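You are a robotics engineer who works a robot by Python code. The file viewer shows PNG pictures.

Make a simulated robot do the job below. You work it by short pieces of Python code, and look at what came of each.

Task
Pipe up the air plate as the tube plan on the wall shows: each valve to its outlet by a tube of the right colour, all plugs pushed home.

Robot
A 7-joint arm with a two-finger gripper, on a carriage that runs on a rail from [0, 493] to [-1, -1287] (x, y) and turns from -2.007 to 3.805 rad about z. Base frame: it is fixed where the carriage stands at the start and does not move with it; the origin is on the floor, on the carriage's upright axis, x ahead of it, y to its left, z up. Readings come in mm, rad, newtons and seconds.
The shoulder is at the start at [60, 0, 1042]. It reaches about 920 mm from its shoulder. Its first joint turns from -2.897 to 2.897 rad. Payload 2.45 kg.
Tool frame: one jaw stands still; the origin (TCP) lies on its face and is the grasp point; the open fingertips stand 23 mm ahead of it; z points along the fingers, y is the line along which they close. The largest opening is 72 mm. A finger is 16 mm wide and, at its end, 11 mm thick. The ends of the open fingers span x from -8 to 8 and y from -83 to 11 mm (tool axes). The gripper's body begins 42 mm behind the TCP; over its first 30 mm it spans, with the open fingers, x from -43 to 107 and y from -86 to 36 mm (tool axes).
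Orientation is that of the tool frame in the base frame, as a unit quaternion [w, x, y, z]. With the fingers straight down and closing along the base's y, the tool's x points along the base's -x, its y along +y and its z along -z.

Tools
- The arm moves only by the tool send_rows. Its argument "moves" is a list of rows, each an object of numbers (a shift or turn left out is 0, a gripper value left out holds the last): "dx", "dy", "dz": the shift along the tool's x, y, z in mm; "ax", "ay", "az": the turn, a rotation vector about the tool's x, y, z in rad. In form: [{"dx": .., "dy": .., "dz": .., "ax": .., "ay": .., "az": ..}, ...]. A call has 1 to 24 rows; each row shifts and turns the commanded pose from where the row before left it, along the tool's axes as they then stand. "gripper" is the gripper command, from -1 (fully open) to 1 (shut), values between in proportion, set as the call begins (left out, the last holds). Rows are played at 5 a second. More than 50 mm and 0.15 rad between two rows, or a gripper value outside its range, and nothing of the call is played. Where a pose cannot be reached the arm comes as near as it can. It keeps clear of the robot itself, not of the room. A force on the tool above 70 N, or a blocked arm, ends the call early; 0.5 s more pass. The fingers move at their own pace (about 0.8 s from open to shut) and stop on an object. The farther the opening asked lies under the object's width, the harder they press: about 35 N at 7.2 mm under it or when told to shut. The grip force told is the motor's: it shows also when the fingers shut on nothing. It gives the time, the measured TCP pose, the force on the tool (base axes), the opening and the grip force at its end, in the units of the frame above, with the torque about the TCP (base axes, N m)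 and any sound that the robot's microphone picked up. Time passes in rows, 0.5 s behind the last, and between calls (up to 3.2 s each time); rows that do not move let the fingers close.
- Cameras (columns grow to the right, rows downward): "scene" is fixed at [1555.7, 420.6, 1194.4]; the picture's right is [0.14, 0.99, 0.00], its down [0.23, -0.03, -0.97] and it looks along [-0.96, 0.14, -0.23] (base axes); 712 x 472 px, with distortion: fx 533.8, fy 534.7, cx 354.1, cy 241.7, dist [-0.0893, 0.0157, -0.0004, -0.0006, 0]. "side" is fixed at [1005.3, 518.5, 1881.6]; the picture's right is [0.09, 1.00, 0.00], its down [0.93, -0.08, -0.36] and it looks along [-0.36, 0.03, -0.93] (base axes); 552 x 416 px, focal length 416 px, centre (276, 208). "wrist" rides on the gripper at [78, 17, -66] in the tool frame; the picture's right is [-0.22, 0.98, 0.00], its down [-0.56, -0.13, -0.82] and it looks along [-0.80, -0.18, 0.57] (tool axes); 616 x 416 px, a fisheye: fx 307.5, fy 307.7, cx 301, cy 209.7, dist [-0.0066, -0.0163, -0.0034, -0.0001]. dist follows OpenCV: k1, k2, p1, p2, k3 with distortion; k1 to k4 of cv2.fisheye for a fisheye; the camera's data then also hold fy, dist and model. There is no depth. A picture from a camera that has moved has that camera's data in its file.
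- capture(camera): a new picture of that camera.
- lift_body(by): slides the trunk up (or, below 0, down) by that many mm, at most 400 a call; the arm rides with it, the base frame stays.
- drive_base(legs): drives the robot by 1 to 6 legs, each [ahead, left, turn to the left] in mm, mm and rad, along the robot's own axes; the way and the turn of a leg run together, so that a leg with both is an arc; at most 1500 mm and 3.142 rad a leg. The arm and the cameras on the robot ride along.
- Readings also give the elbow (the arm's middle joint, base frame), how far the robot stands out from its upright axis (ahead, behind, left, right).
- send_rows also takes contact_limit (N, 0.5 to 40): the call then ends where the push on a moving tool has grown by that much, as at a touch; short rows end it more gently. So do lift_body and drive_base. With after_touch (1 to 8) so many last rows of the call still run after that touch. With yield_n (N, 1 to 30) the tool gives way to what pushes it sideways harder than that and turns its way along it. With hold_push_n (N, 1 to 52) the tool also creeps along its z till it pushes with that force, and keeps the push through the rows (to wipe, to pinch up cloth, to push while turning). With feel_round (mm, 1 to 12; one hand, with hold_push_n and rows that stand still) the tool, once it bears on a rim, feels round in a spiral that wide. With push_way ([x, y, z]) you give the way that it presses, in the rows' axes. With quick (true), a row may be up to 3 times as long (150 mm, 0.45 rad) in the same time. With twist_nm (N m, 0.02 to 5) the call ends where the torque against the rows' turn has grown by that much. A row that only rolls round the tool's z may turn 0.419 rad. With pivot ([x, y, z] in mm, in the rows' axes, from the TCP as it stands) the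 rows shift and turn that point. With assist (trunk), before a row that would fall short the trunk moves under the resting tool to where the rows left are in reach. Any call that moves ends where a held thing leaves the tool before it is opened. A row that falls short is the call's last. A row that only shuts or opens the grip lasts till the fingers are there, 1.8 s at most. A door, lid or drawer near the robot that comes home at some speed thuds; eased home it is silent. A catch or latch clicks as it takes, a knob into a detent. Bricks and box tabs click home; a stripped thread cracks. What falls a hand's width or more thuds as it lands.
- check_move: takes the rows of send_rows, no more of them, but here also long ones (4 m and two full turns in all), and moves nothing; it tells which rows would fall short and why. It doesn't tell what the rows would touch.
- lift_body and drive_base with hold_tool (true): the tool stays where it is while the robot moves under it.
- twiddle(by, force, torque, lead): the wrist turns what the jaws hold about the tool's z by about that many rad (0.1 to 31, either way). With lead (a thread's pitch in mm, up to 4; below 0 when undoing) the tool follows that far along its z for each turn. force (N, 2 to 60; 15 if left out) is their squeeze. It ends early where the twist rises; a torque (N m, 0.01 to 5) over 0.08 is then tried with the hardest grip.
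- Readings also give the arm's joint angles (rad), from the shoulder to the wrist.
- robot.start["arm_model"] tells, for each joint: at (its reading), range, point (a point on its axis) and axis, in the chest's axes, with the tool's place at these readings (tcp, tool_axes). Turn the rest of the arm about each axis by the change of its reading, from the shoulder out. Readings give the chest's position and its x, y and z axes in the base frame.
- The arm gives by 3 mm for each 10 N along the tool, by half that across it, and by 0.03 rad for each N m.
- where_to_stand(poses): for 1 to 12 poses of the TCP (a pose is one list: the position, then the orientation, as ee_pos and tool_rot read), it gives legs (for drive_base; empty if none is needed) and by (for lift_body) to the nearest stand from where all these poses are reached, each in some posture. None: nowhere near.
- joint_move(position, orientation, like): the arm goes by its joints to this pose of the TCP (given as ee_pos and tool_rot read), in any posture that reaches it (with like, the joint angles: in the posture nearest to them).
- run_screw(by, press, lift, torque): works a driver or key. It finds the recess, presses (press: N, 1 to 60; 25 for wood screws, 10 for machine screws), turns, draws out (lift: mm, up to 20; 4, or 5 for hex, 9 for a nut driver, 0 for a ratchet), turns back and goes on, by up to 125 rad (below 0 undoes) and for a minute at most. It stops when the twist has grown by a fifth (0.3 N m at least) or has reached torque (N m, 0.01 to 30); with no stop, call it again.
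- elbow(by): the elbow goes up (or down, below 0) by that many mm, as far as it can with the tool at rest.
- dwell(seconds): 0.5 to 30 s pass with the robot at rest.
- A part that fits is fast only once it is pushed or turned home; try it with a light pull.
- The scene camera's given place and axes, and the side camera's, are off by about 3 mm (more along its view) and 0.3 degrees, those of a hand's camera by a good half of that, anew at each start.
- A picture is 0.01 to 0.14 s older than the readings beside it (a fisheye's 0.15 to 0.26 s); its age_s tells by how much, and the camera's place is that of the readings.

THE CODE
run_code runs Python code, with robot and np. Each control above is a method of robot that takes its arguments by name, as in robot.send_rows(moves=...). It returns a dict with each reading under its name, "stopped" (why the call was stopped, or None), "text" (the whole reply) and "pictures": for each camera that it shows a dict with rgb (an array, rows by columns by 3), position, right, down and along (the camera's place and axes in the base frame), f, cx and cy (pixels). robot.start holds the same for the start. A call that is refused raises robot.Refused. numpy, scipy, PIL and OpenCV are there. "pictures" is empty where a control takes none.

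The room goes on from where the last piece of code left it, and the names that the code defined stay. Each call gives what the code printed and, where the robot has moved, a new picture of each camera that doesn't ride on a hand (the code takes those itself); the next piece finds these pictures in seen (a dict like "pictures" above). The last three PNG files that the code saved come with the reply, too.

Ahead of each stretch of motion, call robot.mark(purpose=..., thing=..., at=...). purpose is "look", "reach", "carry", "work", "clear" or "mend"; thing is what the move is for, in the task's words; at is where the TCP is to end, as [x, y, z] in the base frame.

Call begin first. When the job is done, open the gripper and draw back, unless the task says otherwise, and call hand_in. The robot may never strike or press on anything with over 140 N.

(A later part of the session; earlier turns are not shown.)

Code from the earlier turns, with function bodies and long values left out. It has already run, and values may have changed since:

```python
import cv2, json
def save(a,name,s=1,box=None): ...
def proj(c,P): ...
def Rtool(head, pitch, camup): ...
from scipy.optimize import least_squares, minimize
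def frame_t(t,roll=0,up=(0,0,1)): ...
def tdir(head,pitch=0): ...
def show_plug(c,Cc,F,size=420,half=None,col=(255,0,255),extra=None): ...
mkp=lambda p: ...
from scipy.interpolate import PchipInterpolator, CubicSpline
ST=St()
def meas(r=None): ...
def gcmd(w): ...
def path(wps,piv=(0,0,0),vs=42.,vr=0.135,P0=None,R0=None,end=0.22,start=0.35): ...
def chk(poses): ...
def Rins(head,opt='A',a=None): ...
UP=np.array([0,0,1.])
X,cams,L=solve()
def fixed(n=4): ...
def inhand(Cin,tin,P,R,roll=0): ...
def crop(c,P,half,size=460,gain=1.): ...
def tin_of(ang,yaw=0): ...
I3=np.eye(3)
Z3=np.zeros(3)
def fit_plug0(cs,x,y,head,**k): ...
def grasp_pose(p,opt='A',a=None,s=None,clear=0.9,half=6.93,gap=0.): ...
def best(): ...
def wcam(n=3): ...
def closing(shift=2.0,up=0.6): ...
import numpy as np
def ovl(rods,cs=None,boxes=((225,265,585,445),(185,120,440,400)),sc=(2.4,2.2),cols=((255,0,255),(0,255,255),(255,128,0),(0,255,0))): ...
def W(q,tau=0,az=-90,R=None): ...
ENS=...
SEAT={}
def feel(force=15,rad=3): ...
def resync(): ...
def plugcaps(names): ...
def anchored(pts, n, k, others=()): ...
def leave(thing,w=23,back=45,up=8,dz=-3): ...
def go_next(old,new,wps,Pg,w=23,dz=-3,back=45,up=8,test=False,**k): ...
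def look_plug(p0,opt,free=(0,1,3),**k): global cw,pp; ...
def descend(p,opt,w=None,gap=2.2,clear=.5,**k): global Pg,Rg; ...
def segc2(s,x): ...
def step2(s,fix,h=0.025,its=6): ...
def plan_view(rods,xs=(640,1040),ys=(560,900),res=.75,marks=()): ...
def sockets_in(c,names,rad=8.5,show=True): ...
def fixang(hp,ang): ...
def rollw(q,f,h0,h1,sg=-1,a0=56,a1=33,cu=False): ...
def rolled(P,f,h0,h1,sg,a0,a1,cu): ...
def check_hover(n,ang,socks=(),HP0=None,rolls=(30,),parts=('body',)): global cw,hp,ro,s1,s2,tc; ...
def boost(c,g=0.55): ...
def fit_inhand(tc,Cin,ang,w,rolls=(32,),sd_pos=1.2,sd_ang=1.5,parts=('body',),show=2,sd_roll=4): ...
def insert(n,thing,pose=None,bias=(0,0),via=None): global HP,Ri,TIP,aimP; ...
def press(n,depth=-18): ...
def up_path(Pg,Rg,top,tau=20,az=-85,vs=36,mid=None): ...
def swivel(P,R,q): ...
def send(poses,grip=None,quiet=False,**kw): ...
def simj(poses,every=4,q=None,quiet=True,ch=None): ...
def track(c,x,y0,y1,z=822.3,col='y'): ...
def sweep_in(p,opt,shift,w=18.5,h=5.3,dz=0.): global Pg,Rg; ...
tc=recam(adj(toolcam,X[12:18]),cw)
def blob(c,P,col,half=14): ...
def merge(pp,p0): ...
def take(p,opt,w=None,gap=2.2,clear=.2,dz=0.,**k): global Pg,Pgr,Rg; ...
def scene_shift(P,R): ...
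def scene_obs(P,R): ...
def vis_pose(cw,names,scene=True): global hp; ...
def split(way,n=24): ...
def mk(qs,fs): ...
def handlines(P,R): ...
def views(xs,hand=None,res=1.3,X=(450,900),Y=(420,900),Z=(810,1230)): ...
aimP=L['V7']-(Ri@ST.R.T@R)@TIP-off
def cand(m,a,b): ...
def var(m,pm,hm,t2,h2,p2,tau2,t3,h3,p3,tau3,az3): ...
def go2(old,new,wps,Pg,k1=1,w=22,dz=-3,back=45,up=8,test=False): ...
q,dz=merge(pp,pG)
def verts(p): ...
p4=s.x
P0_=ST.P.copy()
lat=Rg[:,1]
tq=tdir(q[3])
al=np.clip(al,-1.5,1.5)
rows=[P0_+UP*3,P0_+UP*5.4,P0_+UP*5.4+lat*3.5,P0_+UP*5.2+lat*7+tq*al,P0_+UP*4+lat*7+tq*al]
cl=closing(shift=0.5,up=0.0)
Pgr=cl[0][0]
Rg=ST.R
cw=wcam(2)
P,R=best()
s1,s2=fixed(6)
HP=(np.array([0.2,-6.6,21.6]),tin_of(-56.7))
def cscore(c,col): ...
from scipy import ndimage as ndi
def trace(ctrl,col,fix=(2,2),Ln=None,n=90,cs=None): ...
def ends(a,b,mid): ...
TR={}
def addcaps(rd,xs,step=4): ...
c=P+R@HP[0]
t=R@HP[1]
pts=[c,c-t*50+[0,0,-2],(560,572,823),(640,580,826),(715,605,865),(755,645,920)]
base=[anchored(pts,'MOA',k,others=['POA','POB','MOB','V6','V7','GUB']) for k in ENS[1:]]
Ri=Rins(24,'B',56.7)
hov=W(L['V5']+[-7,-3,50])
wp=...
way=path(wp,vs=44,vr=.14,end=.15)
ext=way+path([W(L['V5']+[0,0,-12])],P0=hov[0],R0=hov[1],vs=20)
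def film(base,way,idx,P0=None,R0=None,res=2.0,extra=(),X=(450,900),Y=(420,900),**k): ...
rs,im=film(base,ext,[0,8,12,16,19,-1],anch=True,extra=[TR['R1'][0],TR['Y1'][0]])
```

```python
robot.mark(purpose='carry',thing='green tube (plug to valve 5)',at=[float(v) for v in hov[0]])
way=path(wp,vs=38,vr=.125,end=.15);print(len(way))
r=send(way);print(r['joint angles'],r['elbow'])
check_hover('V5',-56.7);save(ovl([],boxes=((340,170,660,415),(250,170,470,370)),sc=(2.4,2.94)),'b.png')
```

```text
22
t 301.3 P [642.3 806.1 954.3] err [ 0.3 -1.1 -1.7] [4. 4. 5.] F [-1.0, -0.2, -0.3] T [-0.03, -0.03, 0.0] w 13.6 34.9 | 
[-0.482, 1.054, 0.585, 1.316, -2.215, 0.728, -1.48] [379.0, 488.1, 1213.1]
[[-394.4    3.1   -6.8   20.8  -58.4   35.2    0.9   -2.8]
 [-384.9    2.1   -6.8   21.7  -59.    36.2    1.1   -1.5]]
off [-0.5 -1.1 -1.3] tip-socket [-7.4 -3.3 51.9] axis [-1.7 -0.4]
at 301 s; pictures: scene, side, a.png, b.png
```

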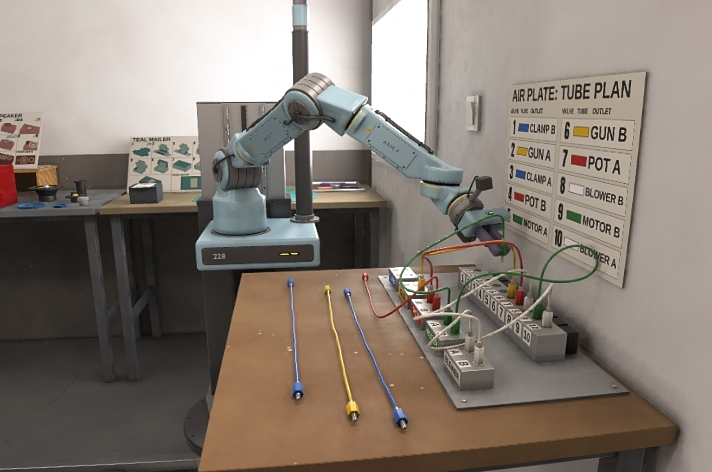

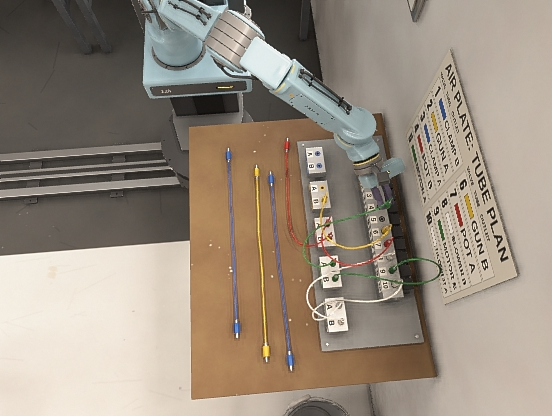

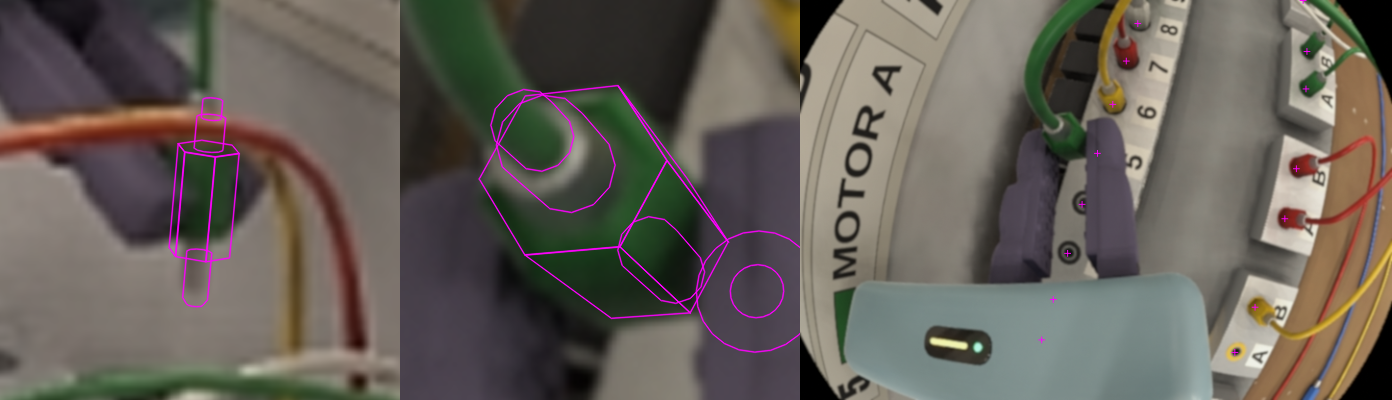

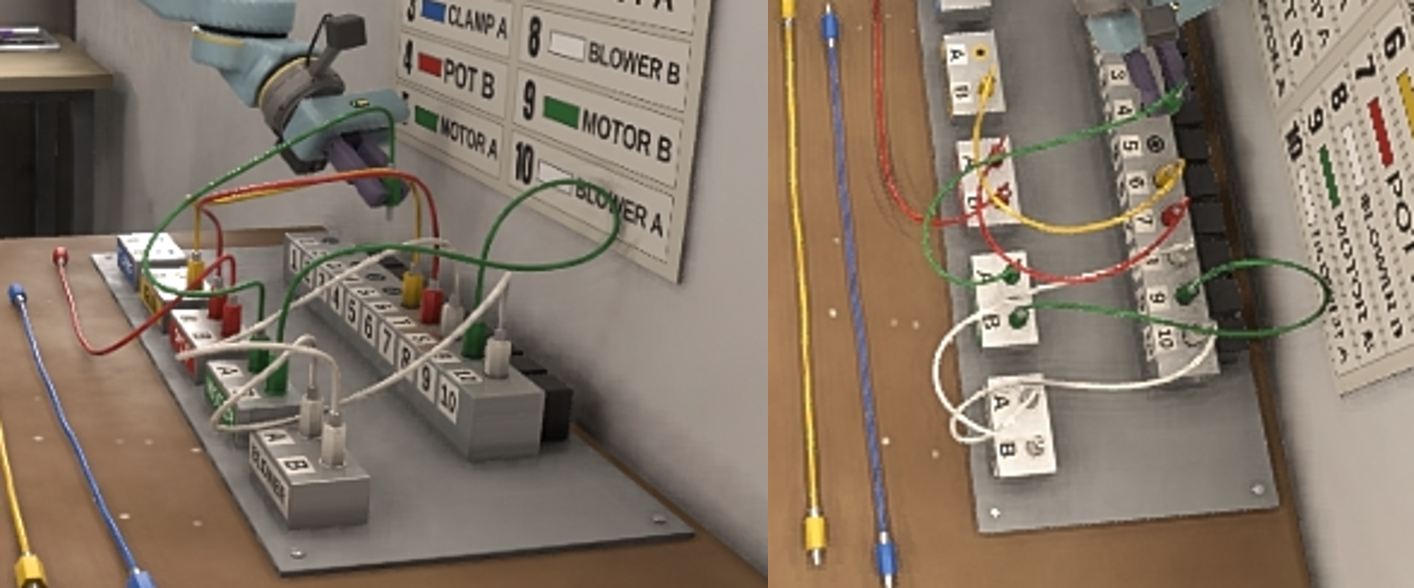

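```python
res=fit_inhand(tc,np.array([1.5,-6.6,21.]),-56.7,ST.r['gripper_width']-.8,rolls=(28,34),parts=('body','fer'),show=5)
b=res[0];hp=(b[1:4],tin_of(b[4]));ro=np.radians(b[5]);P,R=best()
u8=lambda a:np.clip(a,0,255).astype(np.uint8)
save(np.hstack([crop(boost(tc,.45),hp[0],45,460)[0],u8(show_plug(boost(tc,.45),*inhand(*hp,Z3,I3,ro),460,45)),u8(show_plug(boost(s1,.7),*inhand(*hp,P,R,ro),460,18))]),'a.png')
```

```text
[[-457.5    4.5   -6.4   19.1  -57.4   35.2    0.    -3.5]
 [-457.4    4.6   -6.3   18.9  -57.3   35.2   -0.    -3.7]
 [-457.4    4.4   -6.4   19.2  -57.3   35.3    0.1   -3.4]
 [-457.3    4.4   -6.4   19.2  -57.3   35.1    0.1   -3.4]
 [-457.3    4.5   -6.4   19.1  -57.2   35.1    0.    -3.6]]
at 301 s; pictures: a.png
```

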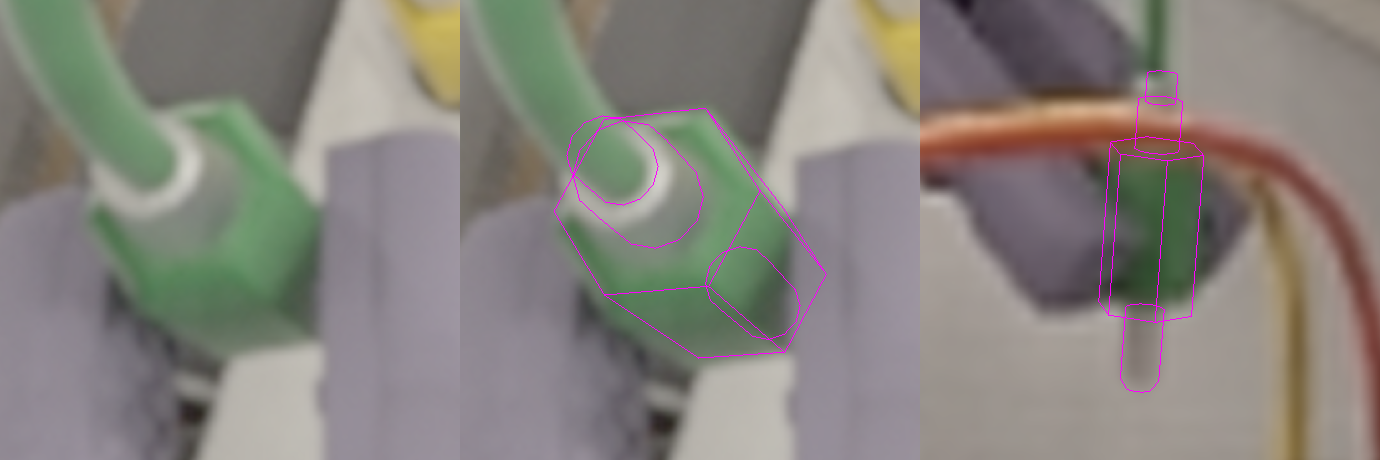

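```python
w=13.6
def fbox(P,R,w):
    return [P+np.array([[8,y0,23],[-8,y0,23],[-8,y1,23],[8,y1,23]])@R.T for y0,y1 in((0,11),(-w,-w-11))]+[P+np.array([[-8,y,23],[-8,y,0],[8,y,0],[8,y,23]])@R.T for y in(11,-w)]
s1,s2=fixed(10)
save(np.hstack([crop(boost(s1,.8),P+R@hp[0],18,700)[0],u8(show_plug(boost(s1,.8),*inhand(*hp,P,R,ro),700,18,extra=fbox(P,R,w)))]),'a.png')
print(SEAT)
```

```text
{'BLA': ('feel', [-2.7, 0.6, -4.2]), 'BLB': (), 'V10': (np.float64(-10.855849424019539), np.float64(-10.555849424019584), [0.1, 1.9, 9.6], [4.6, 2.2, -3.8]), 'MOB': (np.float64(-13.893555723098302), np.float64(-12.593555723098348), [0.5, -1.5, 7.2], [1.0, -1.1, -7.5]), 'V9': (np.float64(-12.38463662897584), np.float64(-12.084636628975886), [3.7, -0.7, 10.2], [0.3, 0.4, -4.6]), 'V8': (np.float64(-10.213502750416183), np.float64(-9.813502750416092), [-2.7, 0.6, 13.8], [-2.5, 1.3, -4.1]), 'MOA': [1.3, 1.3, -3.8], 'POB': (np.float64(-11.595599879725341), np.float64(-11.295599879725273), [-0.5, 1.4, 12.2], [1.3, 3.0, -4.4]), 'POA': (np.float64(-13.40986303773309), np.float64(-13.109863037733135), [0.7, -0.8, 8.3], [-0.9, -0.3, -5.7]), 'V7': (np.float64(-13.029556687463923), np.float64(-12.729556687463855), [0.1, -1.4, 10.6], [1.0, 0.0, -4.0]), 'GUB': (np.float64(-14.004038675675133), np.float64(-13.004038675675133), [1.6, -0.5, 12.2], [2.4, 1.9, -7.2]), 'V6': (np.float64(-12.379042513404329), np.float64(-12.079042513404374), [-0.4, -0.5, 10.5], [-1.0, -0.9, -0.2])}
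at 301 s; pictures: a.png
```

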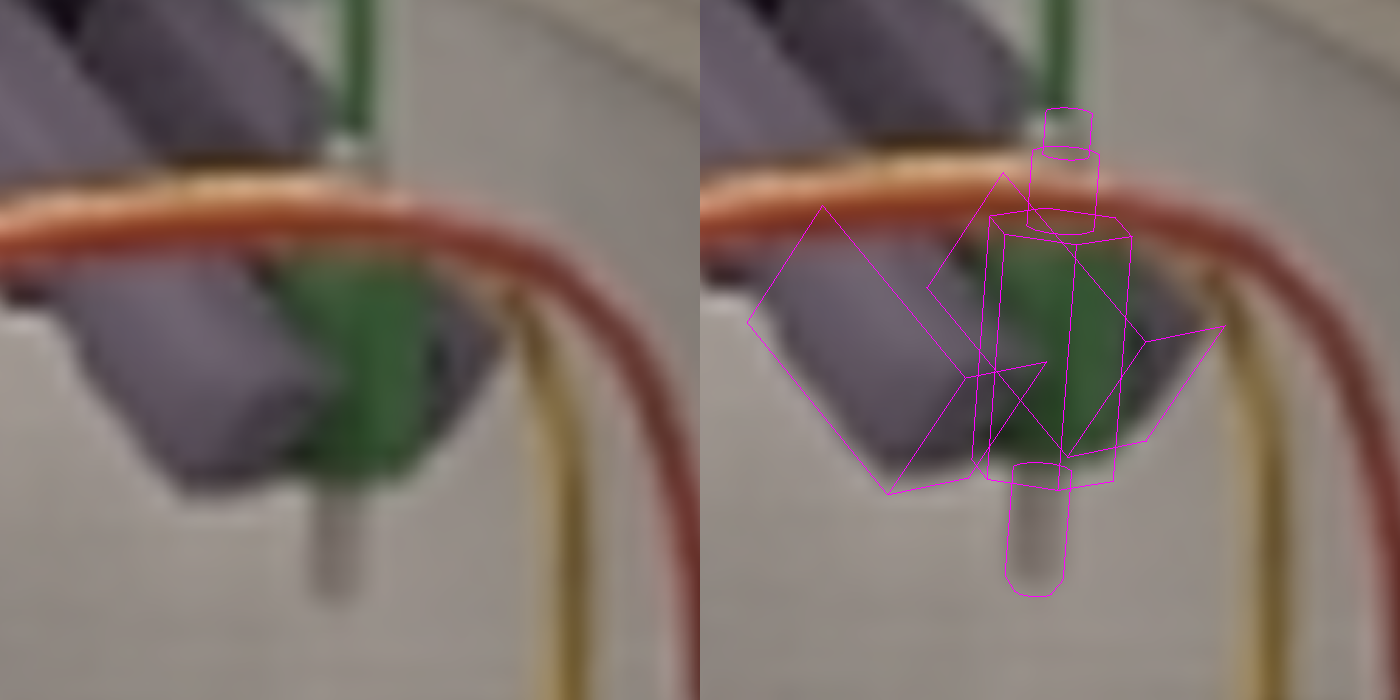

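```python
hp=(hp[0]+[0,.2,0]-hp[1]*.7,tin_of(-57.0))
pose=vis_pose(cw,['V3','V4','GUA'],scene=False)
P,R=pose;print('tip-socket',P+R@(hp[0]+24*hp[1])-L['V5'],hp)
save(u8(show_plug(boost(s1,.8),*inhand(*hp,P,R,ro),500,18,extra=fbox(P,R,w))),'a.png')
```

```text
V3 0.07 [ 1. -1.] | V4 1.37 [-1.   1.5] | GUA 0.03 [ 0.8 -1. ] | 
shift [-0.7  0.7  0.1] [ 2.1  1.3 -0.3] axial 0.0
tip-socket [-7.9 -3.2 54.8] (array([ 5.1, -6.2, 18.7]), array([-0.8,  0. ,  0.5]))
at 301 s; pictures: a.png
```

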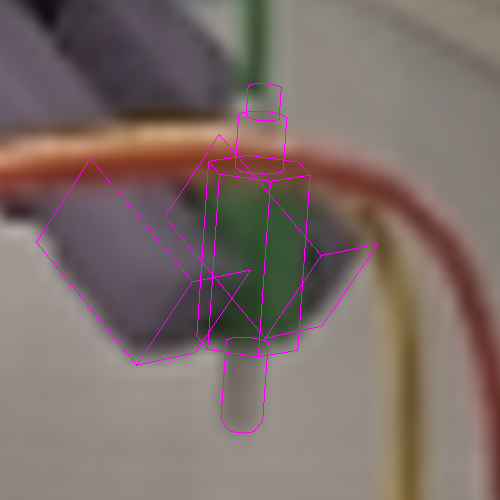

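```python
pose=(pose[0]+[0,-.5,.6],pose[1])
ok=insert('V5','green tube (plug into valve 5)',pose,via=[np.array([-2.,0,22])]);print(ok)
s1,s2=fixed(8);P,R=best()
save(np.hstack([crop(boost(s1,.8),L['V5']+UP*12,18,600)[0],u8(show_plug(boost(s1,.8),L['V5']+UP*12,frame_t(-UP,0),600,18))]),'a.png')
```

```text
t 304.3 P [649.7 809.7 895.9] err [ 0.1 -1.4 -0. ] [ 4. -1.  6.] F [0.5, 0.5, 3.6] T [0.06, -0.02, -0.01] w 13.2 34.7 | 
t 305.5 P [650.  808.1 888.9] err [ 0.4 -3.   6.4] [ 9. -5.  1.] F [0.0, -1.5, 15.1] T [0.15, -0.09, -0.08] w 13.2 35.0 | 
NO SNAP, depth -11.620474421411814
False
at 306 s; pictures: scene, side, a.png
```

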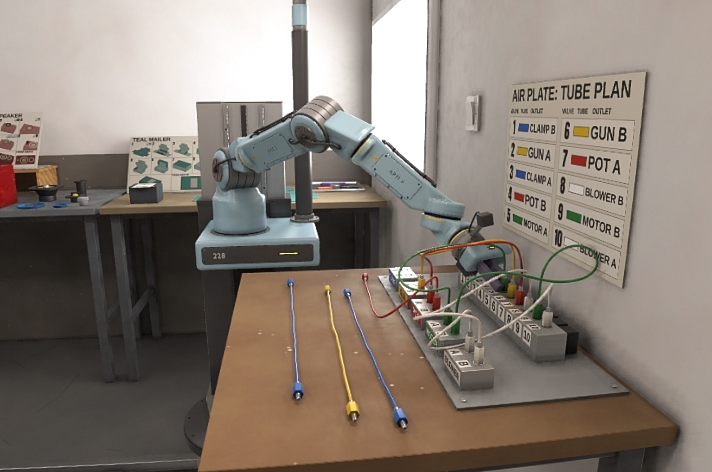

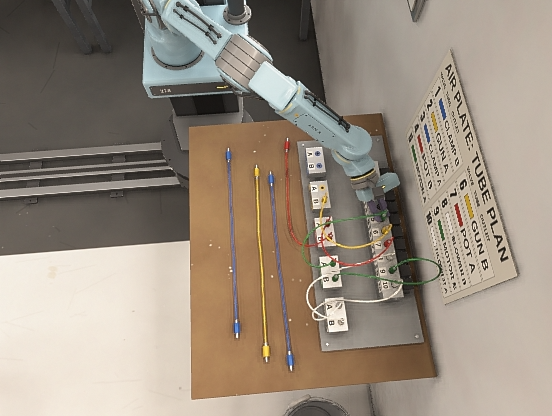

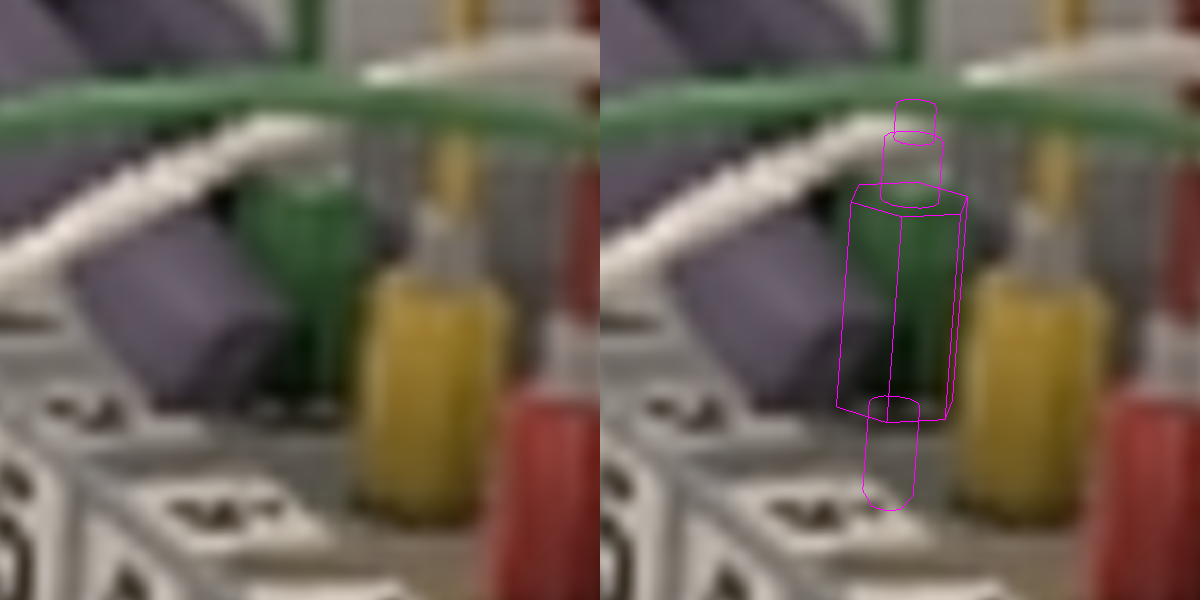

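```python
robot.mark(purpose='mend',thing='green tube (plug into valve 5)',at=[float(v) for v in aimP-UP*5])
lat=Ri[:,1]
send([(aimP-UP*11.6,Ri)],quiet=True)
r=send([(aimP-UP*11.6,Ri),(aimP-UP*11.4+lat*1.3,Ri),(aimP-UP*8+lat*1.3,Ri),(aimP-UP*5+lat*1.3,Ri),(aimP-UP*5+lat*.4,Ri)],grip=gcmd(17.5))
s1,s2=fixed(5);cw=wcam(2);P,R=best()
save(np.hstack([u8(show_plug(boost(s1,.8),L['V5']+UP*14,frame_t(-UP,0),500,18)),u8(show_plug(boost(cw,.6),L['V5']+UP*14,frame_t(-UP,0),500,50))]),'a.png')
```

```text
t 307.5 P [650.  809.2 893.3] err [ 0.2 -1.5 -2.2] [-4.  3.  2.] F [0.4, -0.2, -0.1] T [-0.03, 0.0, -0.04] w 16.9 0.1 |
at 308 s; pictures: scene, side, a.png
```

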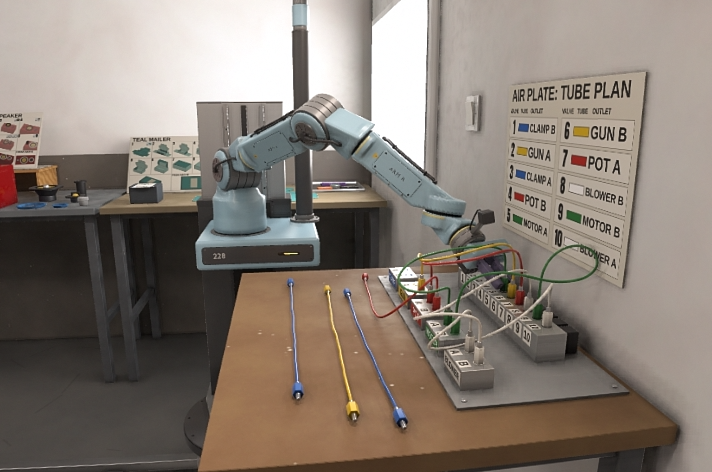

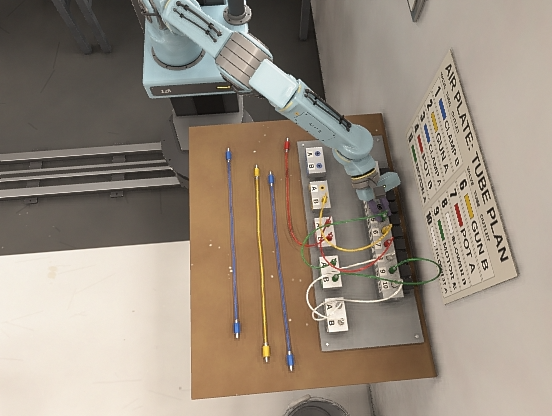

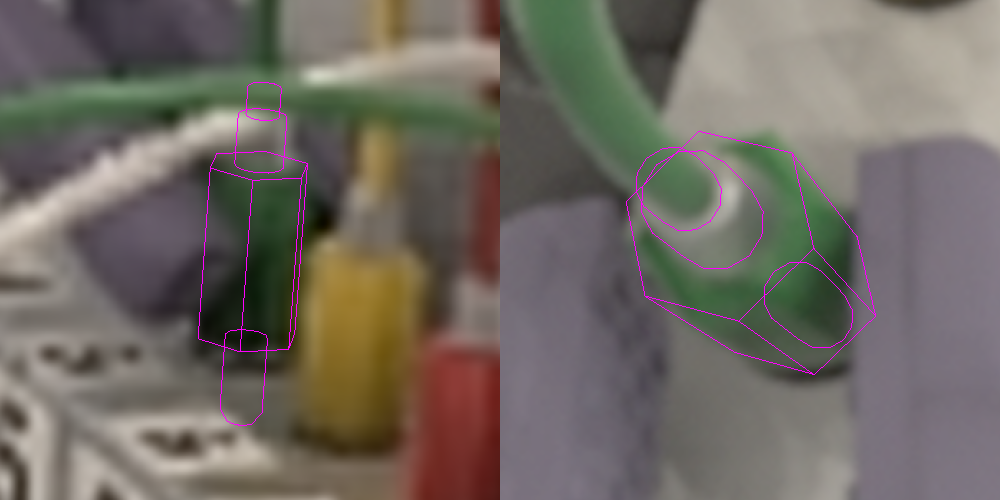

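```python
r=send([(aimP-UP*4.2,Ri)]*3,grip=1.0)
aimP=aimP+UP*3.6
def press(n,depth=-18):
    r=send([(aimP+UP*h,Ri) for h in np.linspace((ST.P-aimP)[2],depth,6)[1:]],contact_limit=24)
    snap='snap' in r['text'];z1=(meas()[0]-aimP)[2];f1=r['wrist_force']
    if not snap: print('NO SNAP, depth',z1);return False
    z0=depth+f1[2]*0.55   # where the push would be nil
    r=send([(aimP+UP*h,Ri) for h in (z0,z0+3.0,z0+3.0,z0+3.0)]);z2=(meas()[0]-aimP)[2]
    print('seated at %.1f, under pull %.1f'%(z1,z2));SEAT[n]=(z1,z2,f1,r['wrist_force']);return True
robot.mark(purpose='work',thing='green tube (plug into valve 5)',at=[float(v) for v in aimP-UP*12.5])
print(press('V5'))
s1,s2=fixed(8)
save(np.hstack([crop(boost(s1,.8),L['V5']+UP*12,18,500)[0],u8(show_plug(boost(s1,.8),L['V5']+UP*12,frame_t(-UP,0),500,18))]),'a.png')
save(ovl([],boxes=((340,170,660,415),(250,130,470,330)),sc=(2.4,2.94)),'b.png')
```

```text
t 308.9 P [649.5 809.7 894.5] err [-0.1 -1.4 -1.8] [-4.  4.  5.] F [-0.2, 1.0, -0.3] T [0.05, 0.0, 0.0] w 13.3 34.9 | mean force: [-0.45, 1.03, -0.06]
t 310.2 P [648.9 810.  891.8] err [-0.7 -1.1  5.7] [ 4. -6.  3.] F [-2.2, 0.2, 13.7] T [0.12, -0.01, -0.02] w 13.0 35.4 | heard: snap
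t 311.3 P [649.9 810.1 893. ] err [ 0.3 -1.  -3.7] [-5.  9.  2.] F [-2.0, 0.5, -2.3] T [-0.05, 0.13, 0.0] w 13.4 34.7 | mean force: [-0.72, 0.53, -0.55]
seated at -12.3, under pull -11.1
True
at 311 s; pictures: scene, side, a.png, b.png
```

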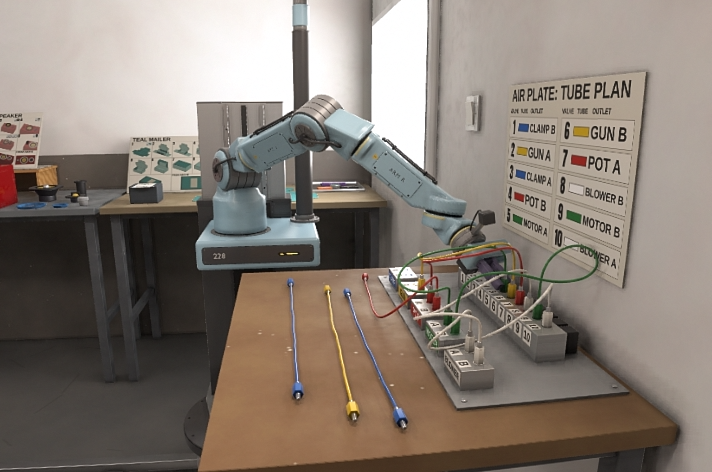

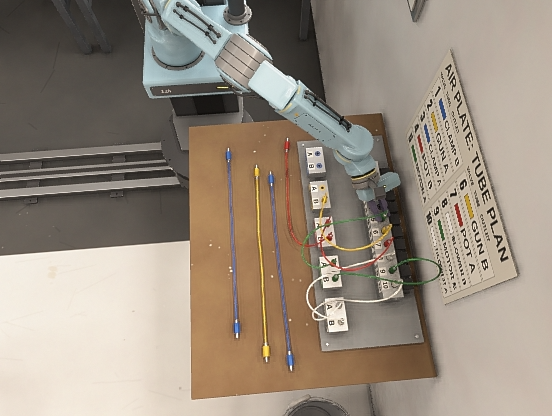

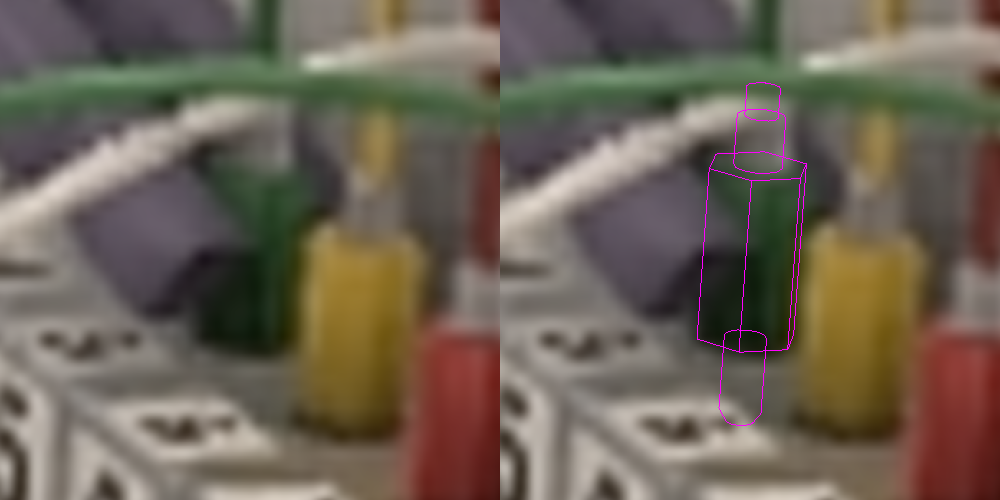

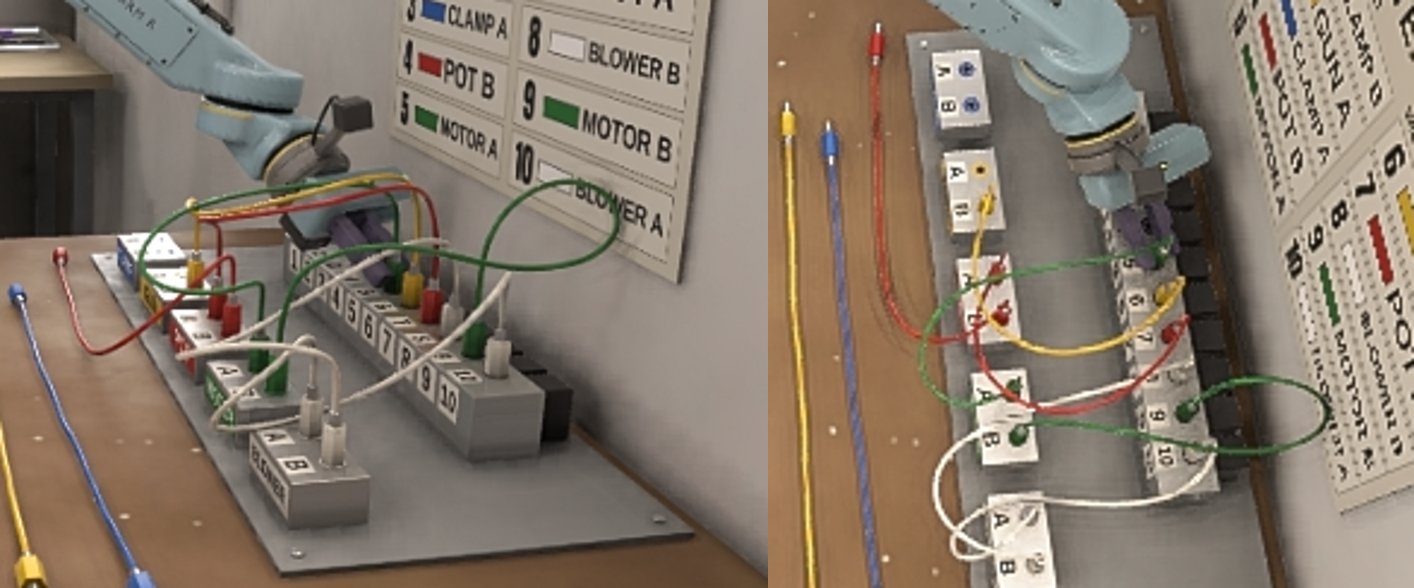

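```python
r=send([(ST.P+UP*1.8,ST.R)]*3);print('depth',(meas()[0]-aimP)[2])
s1,s2=fixed(6)
pR,e=fit_plug0([s1,s2],402,604,178,grow=5);print(pR,e)
save(np.hstack([show_plug(s2,*mkp(pR),400,22),show_plug(s1,*mkp(pR),400,18),u8(show_plug(boost(s1,.8),L['V5']+UP*12,frame_t(-UP,0),400,18))]),'a.png')
Pg,Rg=grasp_pose(pR,'B',gap=2.2)
wps=[(np.array([540,760,985.]),Rtool(18,52,True)),(np.array([460,665,975.]),Rtool(5,90,True)),(Pg+UP*40,Rg)]
go_next('green tube','red tube (loose plug)',wps,Pg,test=True)
```

```text
t 312.5 P [649.8 811.6 896.7] err [ 0.2  0.5 -1.8] [-7.  6.  1.] F [0.6, -0.8, -1.4] T [-0.09, 0.07, -0.05] w 13.0 34.9 | mean force: [0.52, -0.55, -1.19]
depth -7.420474421411768
[401.4 603.  826.2 171.8   0.    0. ] 1.325880558357197
16 every row is in reach
elbow ymax 497 zmin 1186, mast 231, reach 531..625, step 0.30, qmin [-0.5  0.8  0.6  1.3 -2.4  0.8 -2.3] qmax [ 0.1  1.1  1.   1.7 -0.8  1.3 -1.3]
at 313 s; pictures: scene, side, a.png
```

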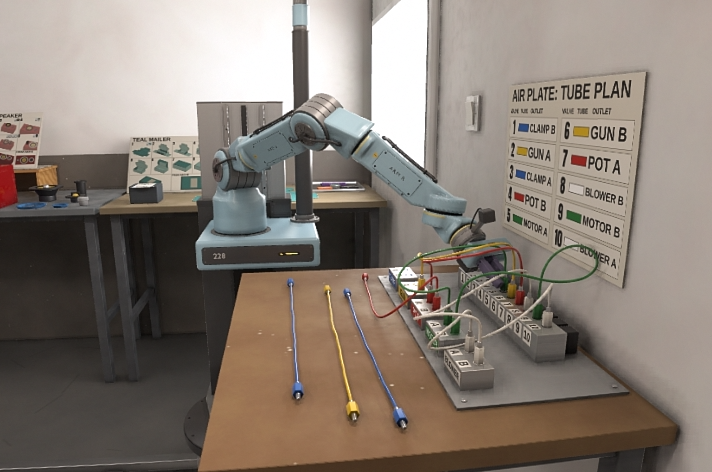

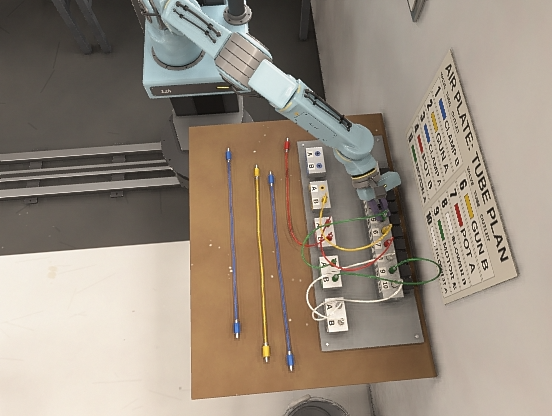

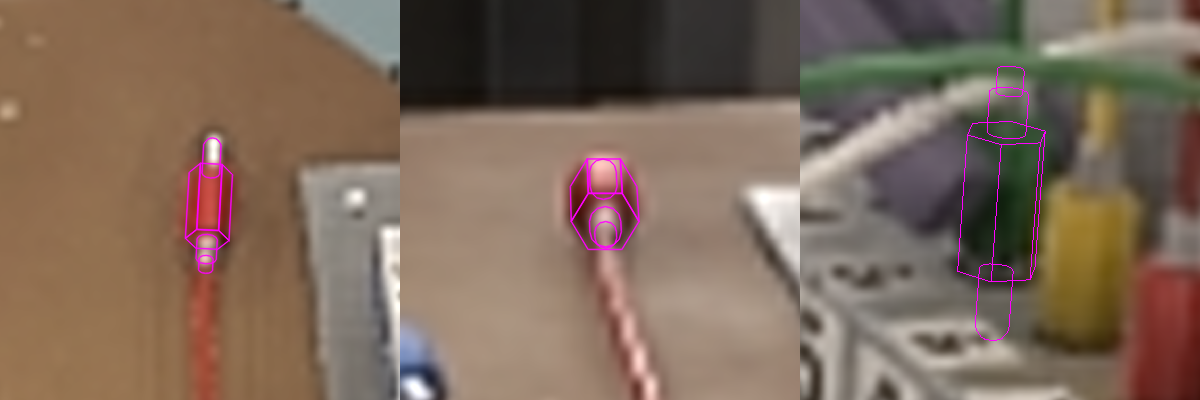

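```python
for l in ST.log[-4:]: print(l['text'][:900]);print('--')
print({k:v for k,v in ST.log[-2].items() if k!='text'})
```

```text
clock: 308.9
ee_pos: [649.5, 809.7, 894.5]
tool_rot: [-0.096, 0.859, 0.187, 0.466]
wrist_force: [-0.2, 1.0, -0.3]
mean force: [-0.45, 1.03, -0.06]
ft_torque: [0.05, 0.0, 0.0]
gripper_width: 13.3
finger_force: 34.9
joint angles: [-0.506, 1.169, 0.552, 1.258, -2.339, 0.735, -1.389]
elbow: [387.9, 504.3, 1173.3]
joints allow a turn about the tool's z of: [5.061, -3.316]
trunk travel left (down, up): [-527.0, 63.0]
robot x, y, heading: [1.2, 301.5, -0.012]
stands out: [673.0, 228.0, 574.0, 1798.0]
chest position: [0.8, 301.2, 1044.5]
chest axes: [[1.0, -0.0053, 0.0], [0.0053, 1.0, -0.0001], [0.0, 0.0001, 1.0]]
--
clock: 310.2
ee_pos: [648.9, 810.0, 891.8]
tool_rot: [-0.098, 0.857, 0.185, 0.471]
wrist_force: [-2.2, 0.2, 13.7]
ft_torque: [0.12, -0.01, -0.02]
gripper_width: 13.0
finger_force: 35.4
joint angles: [-0.497, 1.183, 0.572, 1.258, -2.381, 0.754, -1.379]
elbow: [392.4, 505.1, 1166.8]
joints allow a turn about the tool's z of: [5.061, -3.316]
trunk travel left (down, up): [-527.0, 63.0]
robot x, y, heading: [1.2, 301.5, -0.012]
stands out: [673.0, 228.0, 574.0, 1798.0]
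chest position: [-0.7, 301.7, 1043.5]
chest axes: [[1.0, -0.0054, 0.0009], [0.0054, 1.0, 0.0007], [-0.0009, -0.0006, 1.0]]
heard: snap
--
clock: 311.3
ee_pos: [649.9, 810.1, 893.0]
tool_rot: [-0.095, 0.861, 0.186, 0.464]
wrist_force: [-2.0, 0.5, -2.3]
mean force: [-0.72, 0.53, -0.55]
ft_torque: [-0.05, 0.13, 0.0]
gripper_width: 13.4
finger_force: 34.7
joint angles: [-0.499, 1.176, 0.571, 1.257, -2.337, 0.744, -1.408]
elbow: [391.4, 504.1, 1172.7]
joints allow a turn about the tool's z of: [5.061, -3.316]
trunk travel left (down, up): [-527.0, 63.0]
robot x, y, heading: [1.2, 301.5, -0.012]
stands out: [673.0, 228.0, 574.0, 1798.0]
chest position: [0.2, 300.8, 1044.4]
chest axes: [[1.0, -0.0054, -0.0003], [0.0054, 1.0, -0.0003], [0.0003, 0.0003, 1.0]]
--
clock: 312.5
ee_pos: [649.8, 811.6, 896.7]
tool_rot: [-0.094, 0.86, 0.186, 0.465]
wrist_force: [0.6, -0.8, -1.4]
mean force: [0.52, -0.55, -1.19]
ft_torque: [-0.09, 0.07, -0.05]
gripper_width: 13.0
finger_force: 34.9
joint angles: [-0.501, 1.169, 0.569, 1.258, -2.334, 0.745, -1.412]
elbow: [388.7, 504.1, 1173.0]
joints allow a turn about the tool's z of: [5.061, -3.316]
trunk travel left (down, up): [-527.0, 63.0]
robot x, y, heading: [1.2, 301.5, -0.012]
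stands out: [673.0, 228.0, 574.0, 1799.0]
chest position: [0.3, 300.8, 1044.5]
chest axes: [[1.0, -0.0055, -0.0005], [0.0055, 1.0, -0.0002], [0.0005, 0.0002, 1.0]]
--
{'stopped': None, 'clock': 311.3, 'ee_pos': [649.9, 810.1, 893.0], 'tool_rot': [-0.095, 0.861, 0.186, 0.464], 'wrist_force': [-2.0, 0.5, -2.3], 'mean force': [-0.72, 0.53, -0.55], 'ft_torque': [-0.05, 0.13, 0.0], 'gripper_width': 13.4, 'finger_force': 34.7, 'joint angles': [-0.499, 1.176, 0.571, 1.257, -2.337, 0.744, -1.408], 'elbow': [391.4, 504.1, 1172.7], "joints allow a turn about the tool's z of": [5.061, -3.316], 'trunk travel left (down, up)': [-527.0, 63.0], 'robot x, y, heading': [1.2, 301.5, -0.012], 'stands out': [673.0, 228.0, 574.0, 1798.0], 'chest position': [0.2, 300.8, 1044.4], 'chest axes': [[1.0, -0.0054, -0.0003], [0.0054, 1.0, -0.0003], [0.0003, 0.0003, 1.0]]}
at 313 s; pictures: none, as the robot has not moved
```

```python
robot.mark(purpose='mend',thing='green tube (plug into valve 5)',at=[float(v) for v in aimP+UP*7])
send([(aimP+UP*h,Ri) for h in (-2,3,7)])
robot.mark(purpose='work',thing='green tube (plug into valve 5)',at=[float(v) for v in aimP-UP*12.5])
r=send([(aimP+UP*h,Ri) for h in (4,1,-2,-4.6)],contact_limit=6)
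if not r['stopped']:
    r=send([(aimP+UP*h,Ri) for h in np.linspace(-4.6,-20,6)[1:]],contact_limit=26);z1=(meas()[0]-aimP)[2];print('depth',z1)
    s1,s2=fixed(6);a=u8(show_plug(boost(s1,.8),L['V5']+UP*12,frame_t(-UP,0),400,18))
    r=send([(aimP+UP*h,Ri) for h in (z1-2,z1+1.5,z1+3,z1+3,z1+3)]);print('depth',(meas()[0]-aimP)[2])
    s1,s2=fixed(6);save(np.hstack([a,u8(show_plug(boost(s1,.8),L['V5']+UP*12,frame_t(-UP,0),400,18))]),'a.png')
```

```text
t 314.2 P [649.6 809.5 910.3] err [-0.  -1.6 -0.8] [-2.  2.  3.] F [0.0, 0.4, 0.6] T [0.01, 0.0, 0.01] w 13.0 34.7 | heard: pop
t 315.5 P [649.1 809.3 898.9] err [-0.5 -1.8 -0.6] [-1.  1.  1.] F [-0.6, -1.2, 2.4] T [0.02, -0.08, 0.03] w 13.0 34.3 | 
t 316.7 P [649.5 808.6 891.5] err [-0.1 -2.5  7.4] [ 6. -5. -0.] F [0.1, -2.0, 16.8] T [0.16, -0.05, -0.03] w 13.0 35.1 | heard: snap
depth -12.620474421411814
t 317.8 P [649.8 808.8 891.7] err [ 0.2 -2.3 -2.8] [-3.  5.  3.] F [-0.1, 0.4, -2.7] T [0.02, 0.04, 0.0] w 13.0 34.6 | mean force: [0.55, 0.22, 0.1]
depth -12.420474421411768
at 318 s; pictures: scene, side, a.png
```

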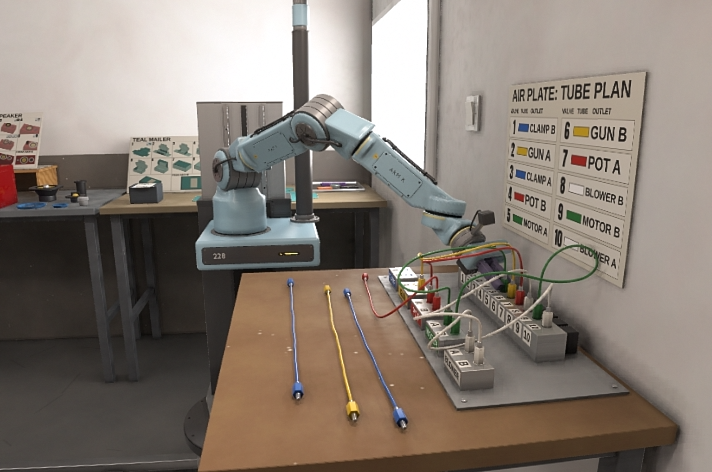

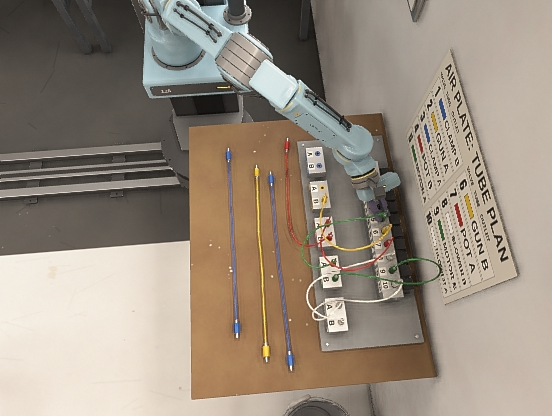

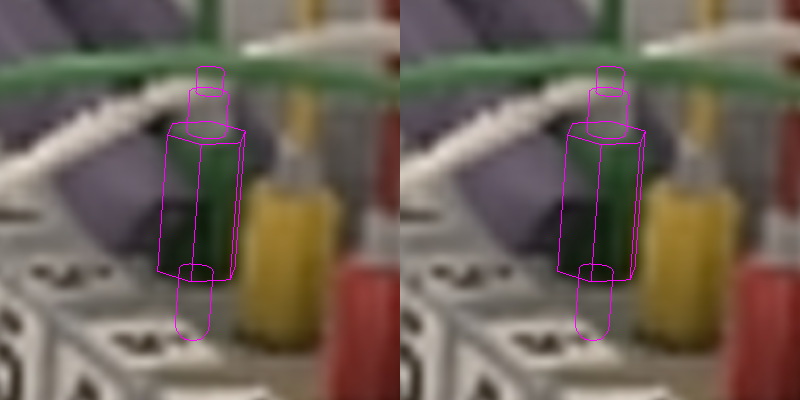

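```python
for i in range(4):
    r=send([(ST.P+UP*.7,Ri)]*2);d=(meas()[0]-aimP)[2];print('depth',round(d,1))
    if d>z1+2.2 or r['wrist_force'][2]<-8.3: break
s1,s2=fixed(6);save(np.hstack([a,u8(show_plug(boost(s1,.8),L['V5']+UP*12,frame_t(-UP,0),400,18))]),'a.png')
```

```text
t 318.3 P [649.8 808.8 891.8] err [ 0.2 -2.3 -3.4] [-4.  5.  4.] F [0.6, 0.1, -3.3] T [-0.04, 0.02, 0.01] w 13.0 35.6 | 
depth -12.3
t 318.8 P [649.9 808.9 891.8] err [ 0.3 -2.2 -4.1] [-6.  6.  4.] F [-0.5, -0.8, -5.2] T [-0.07, 0.09, -0.02] w 13.0 34.4 | 
depth -12.3
t 319.3 P [650.  810.  892.3] err [ 0.4 -1.1 -4.3] [-6.  6.  4.] F [-0.9, -0.1, -6.0] T [-0.1, 0.13, -0.01] w 13.0 34.9 | 
depth -11.8
t 319.8 P [650.  810.  892.6] err [ 0.4 -1.1 -4.7] [-6.  6.  4.] F [-1.5, 0.2, -6.3] T [-0.14, 0.15, -0.02] w 13.0 34.8 | 
depth -11.5
at 320 s; pictures: scene, side, a.png
```

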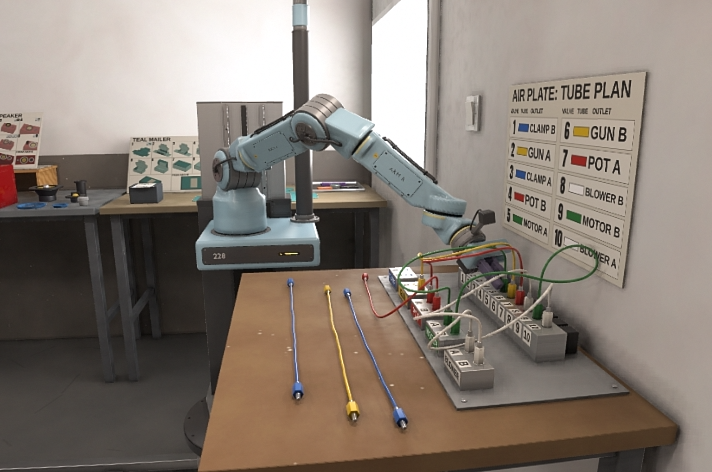

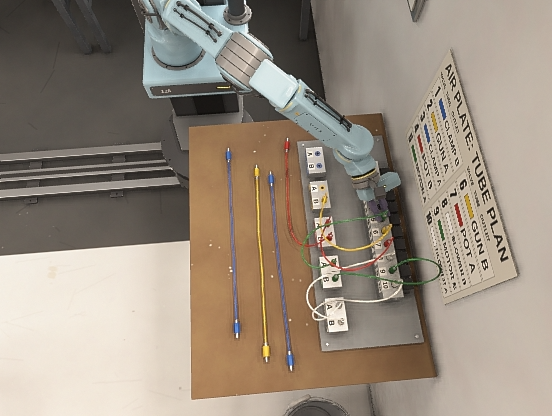

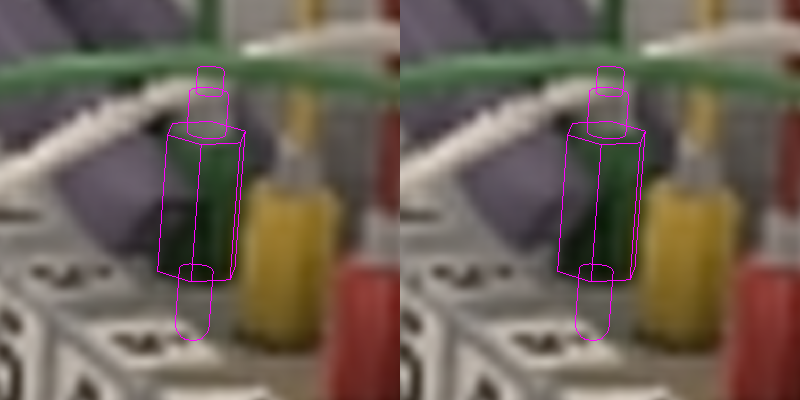

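```python
def snapshot(): return fixed(24)[0],wcam(10)
S0=snapshot()
r=send([(aimP+UP*h,Ri) for h in (-9,-11.2,-11.2)]);print('depth',round((meas()[0]-aimP)[2],1));S1=snapshot()
r=send([(aimP+UP*h,Ri) for h in (-14,-17,-17)]);print('depth',round((meas()[0]-aimP)[2],1));S2=snapshot()
def shift2(a,b,m,hx,hy):
    x,y=np.round(m).astype(int);g=lambda c:cv2.GaussianBlur(c['rgb'].astype(np.float32),(0,0),.5)
    A,B=g(a),g(b);T=A[y-hy:y+hy+1,x-hx:x+hx+1]
    yy,xx=np.mgrid[y-hy:y+hy+1,x-hx:x+hx+1].astype(np.float32)
    def f(v):
        W_=np.stack([ndi.map_coordinates(B[...,k],[yy+v[1],xx+v[0]],order=3,mode='nearest') for k in range(3)],-1);return ((W_-W_.mean((0,1)))-(T-T.mean((0,1)))).ravel()
    return least_squares(f,[0.,0.],diff_step=None).x
np.set_printoptions(precision=2)
for S in (S0,S1):
    print('scene plug top',shift2(S2[0],S[0],proj(S2[0],L['V5']+[5,2,24])[0],2,3)*1.85,'scene ref',shift2(S2[0],S[0],proj(S2[0],L['V6']+[5,2,24])[0],3,3)*1.85,'wrist V4',shift2(S2[1],S[1],proj(S2[1],L['V4'])[0],14,22),'wrist plug',shift2(S2[1],S[1],proj(S2[1],L['V5']+UP*26)[0],14,14))
np.set_printoptions(precision=1)
save(np.vstack([np.hstack([crop(boost(S[0],.8),L['V5']+UP*14,14,400)[0] for S in (S0,S1,S2)]),np.hstack([crop(boost(S[1],.6),L['V5']+UP*6,50,400)[0] for S in (S0,S1,S2)])]),'a.png')
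```

```text
t 320.5 P [649.9 809.9 892.6] err [ 0.3 -1.2 -0.3] [-2.  2.  3.] F [-2.3, -1.0, 2.3] T [-0.03, 0.04, 0.03] w 13.0 35.0 | 
depth -11.5
t 321.2 P [649.6 810.  892.6] err [-0.  -1.1  5.5] [ 6. -5.  4.] F [-1.3, -0.1, 11.0] T [0.11, -0.06, 0.05] w 13.0 35.0 | 
depth -11.5
scene plug top [ 0.54 -1.04] scene ref [0.09 0.07] wrist V4 [0.45 0.02] wrist plug [ 0.01 -0.06]
scene plug top [ 0.29 -1.15] scene ref [0.05 0.09] wrist V4 [ 0.46 -0.04] wrist plug [0.04 0.08]
at 321 s; pictures: scene, side, a.png
```

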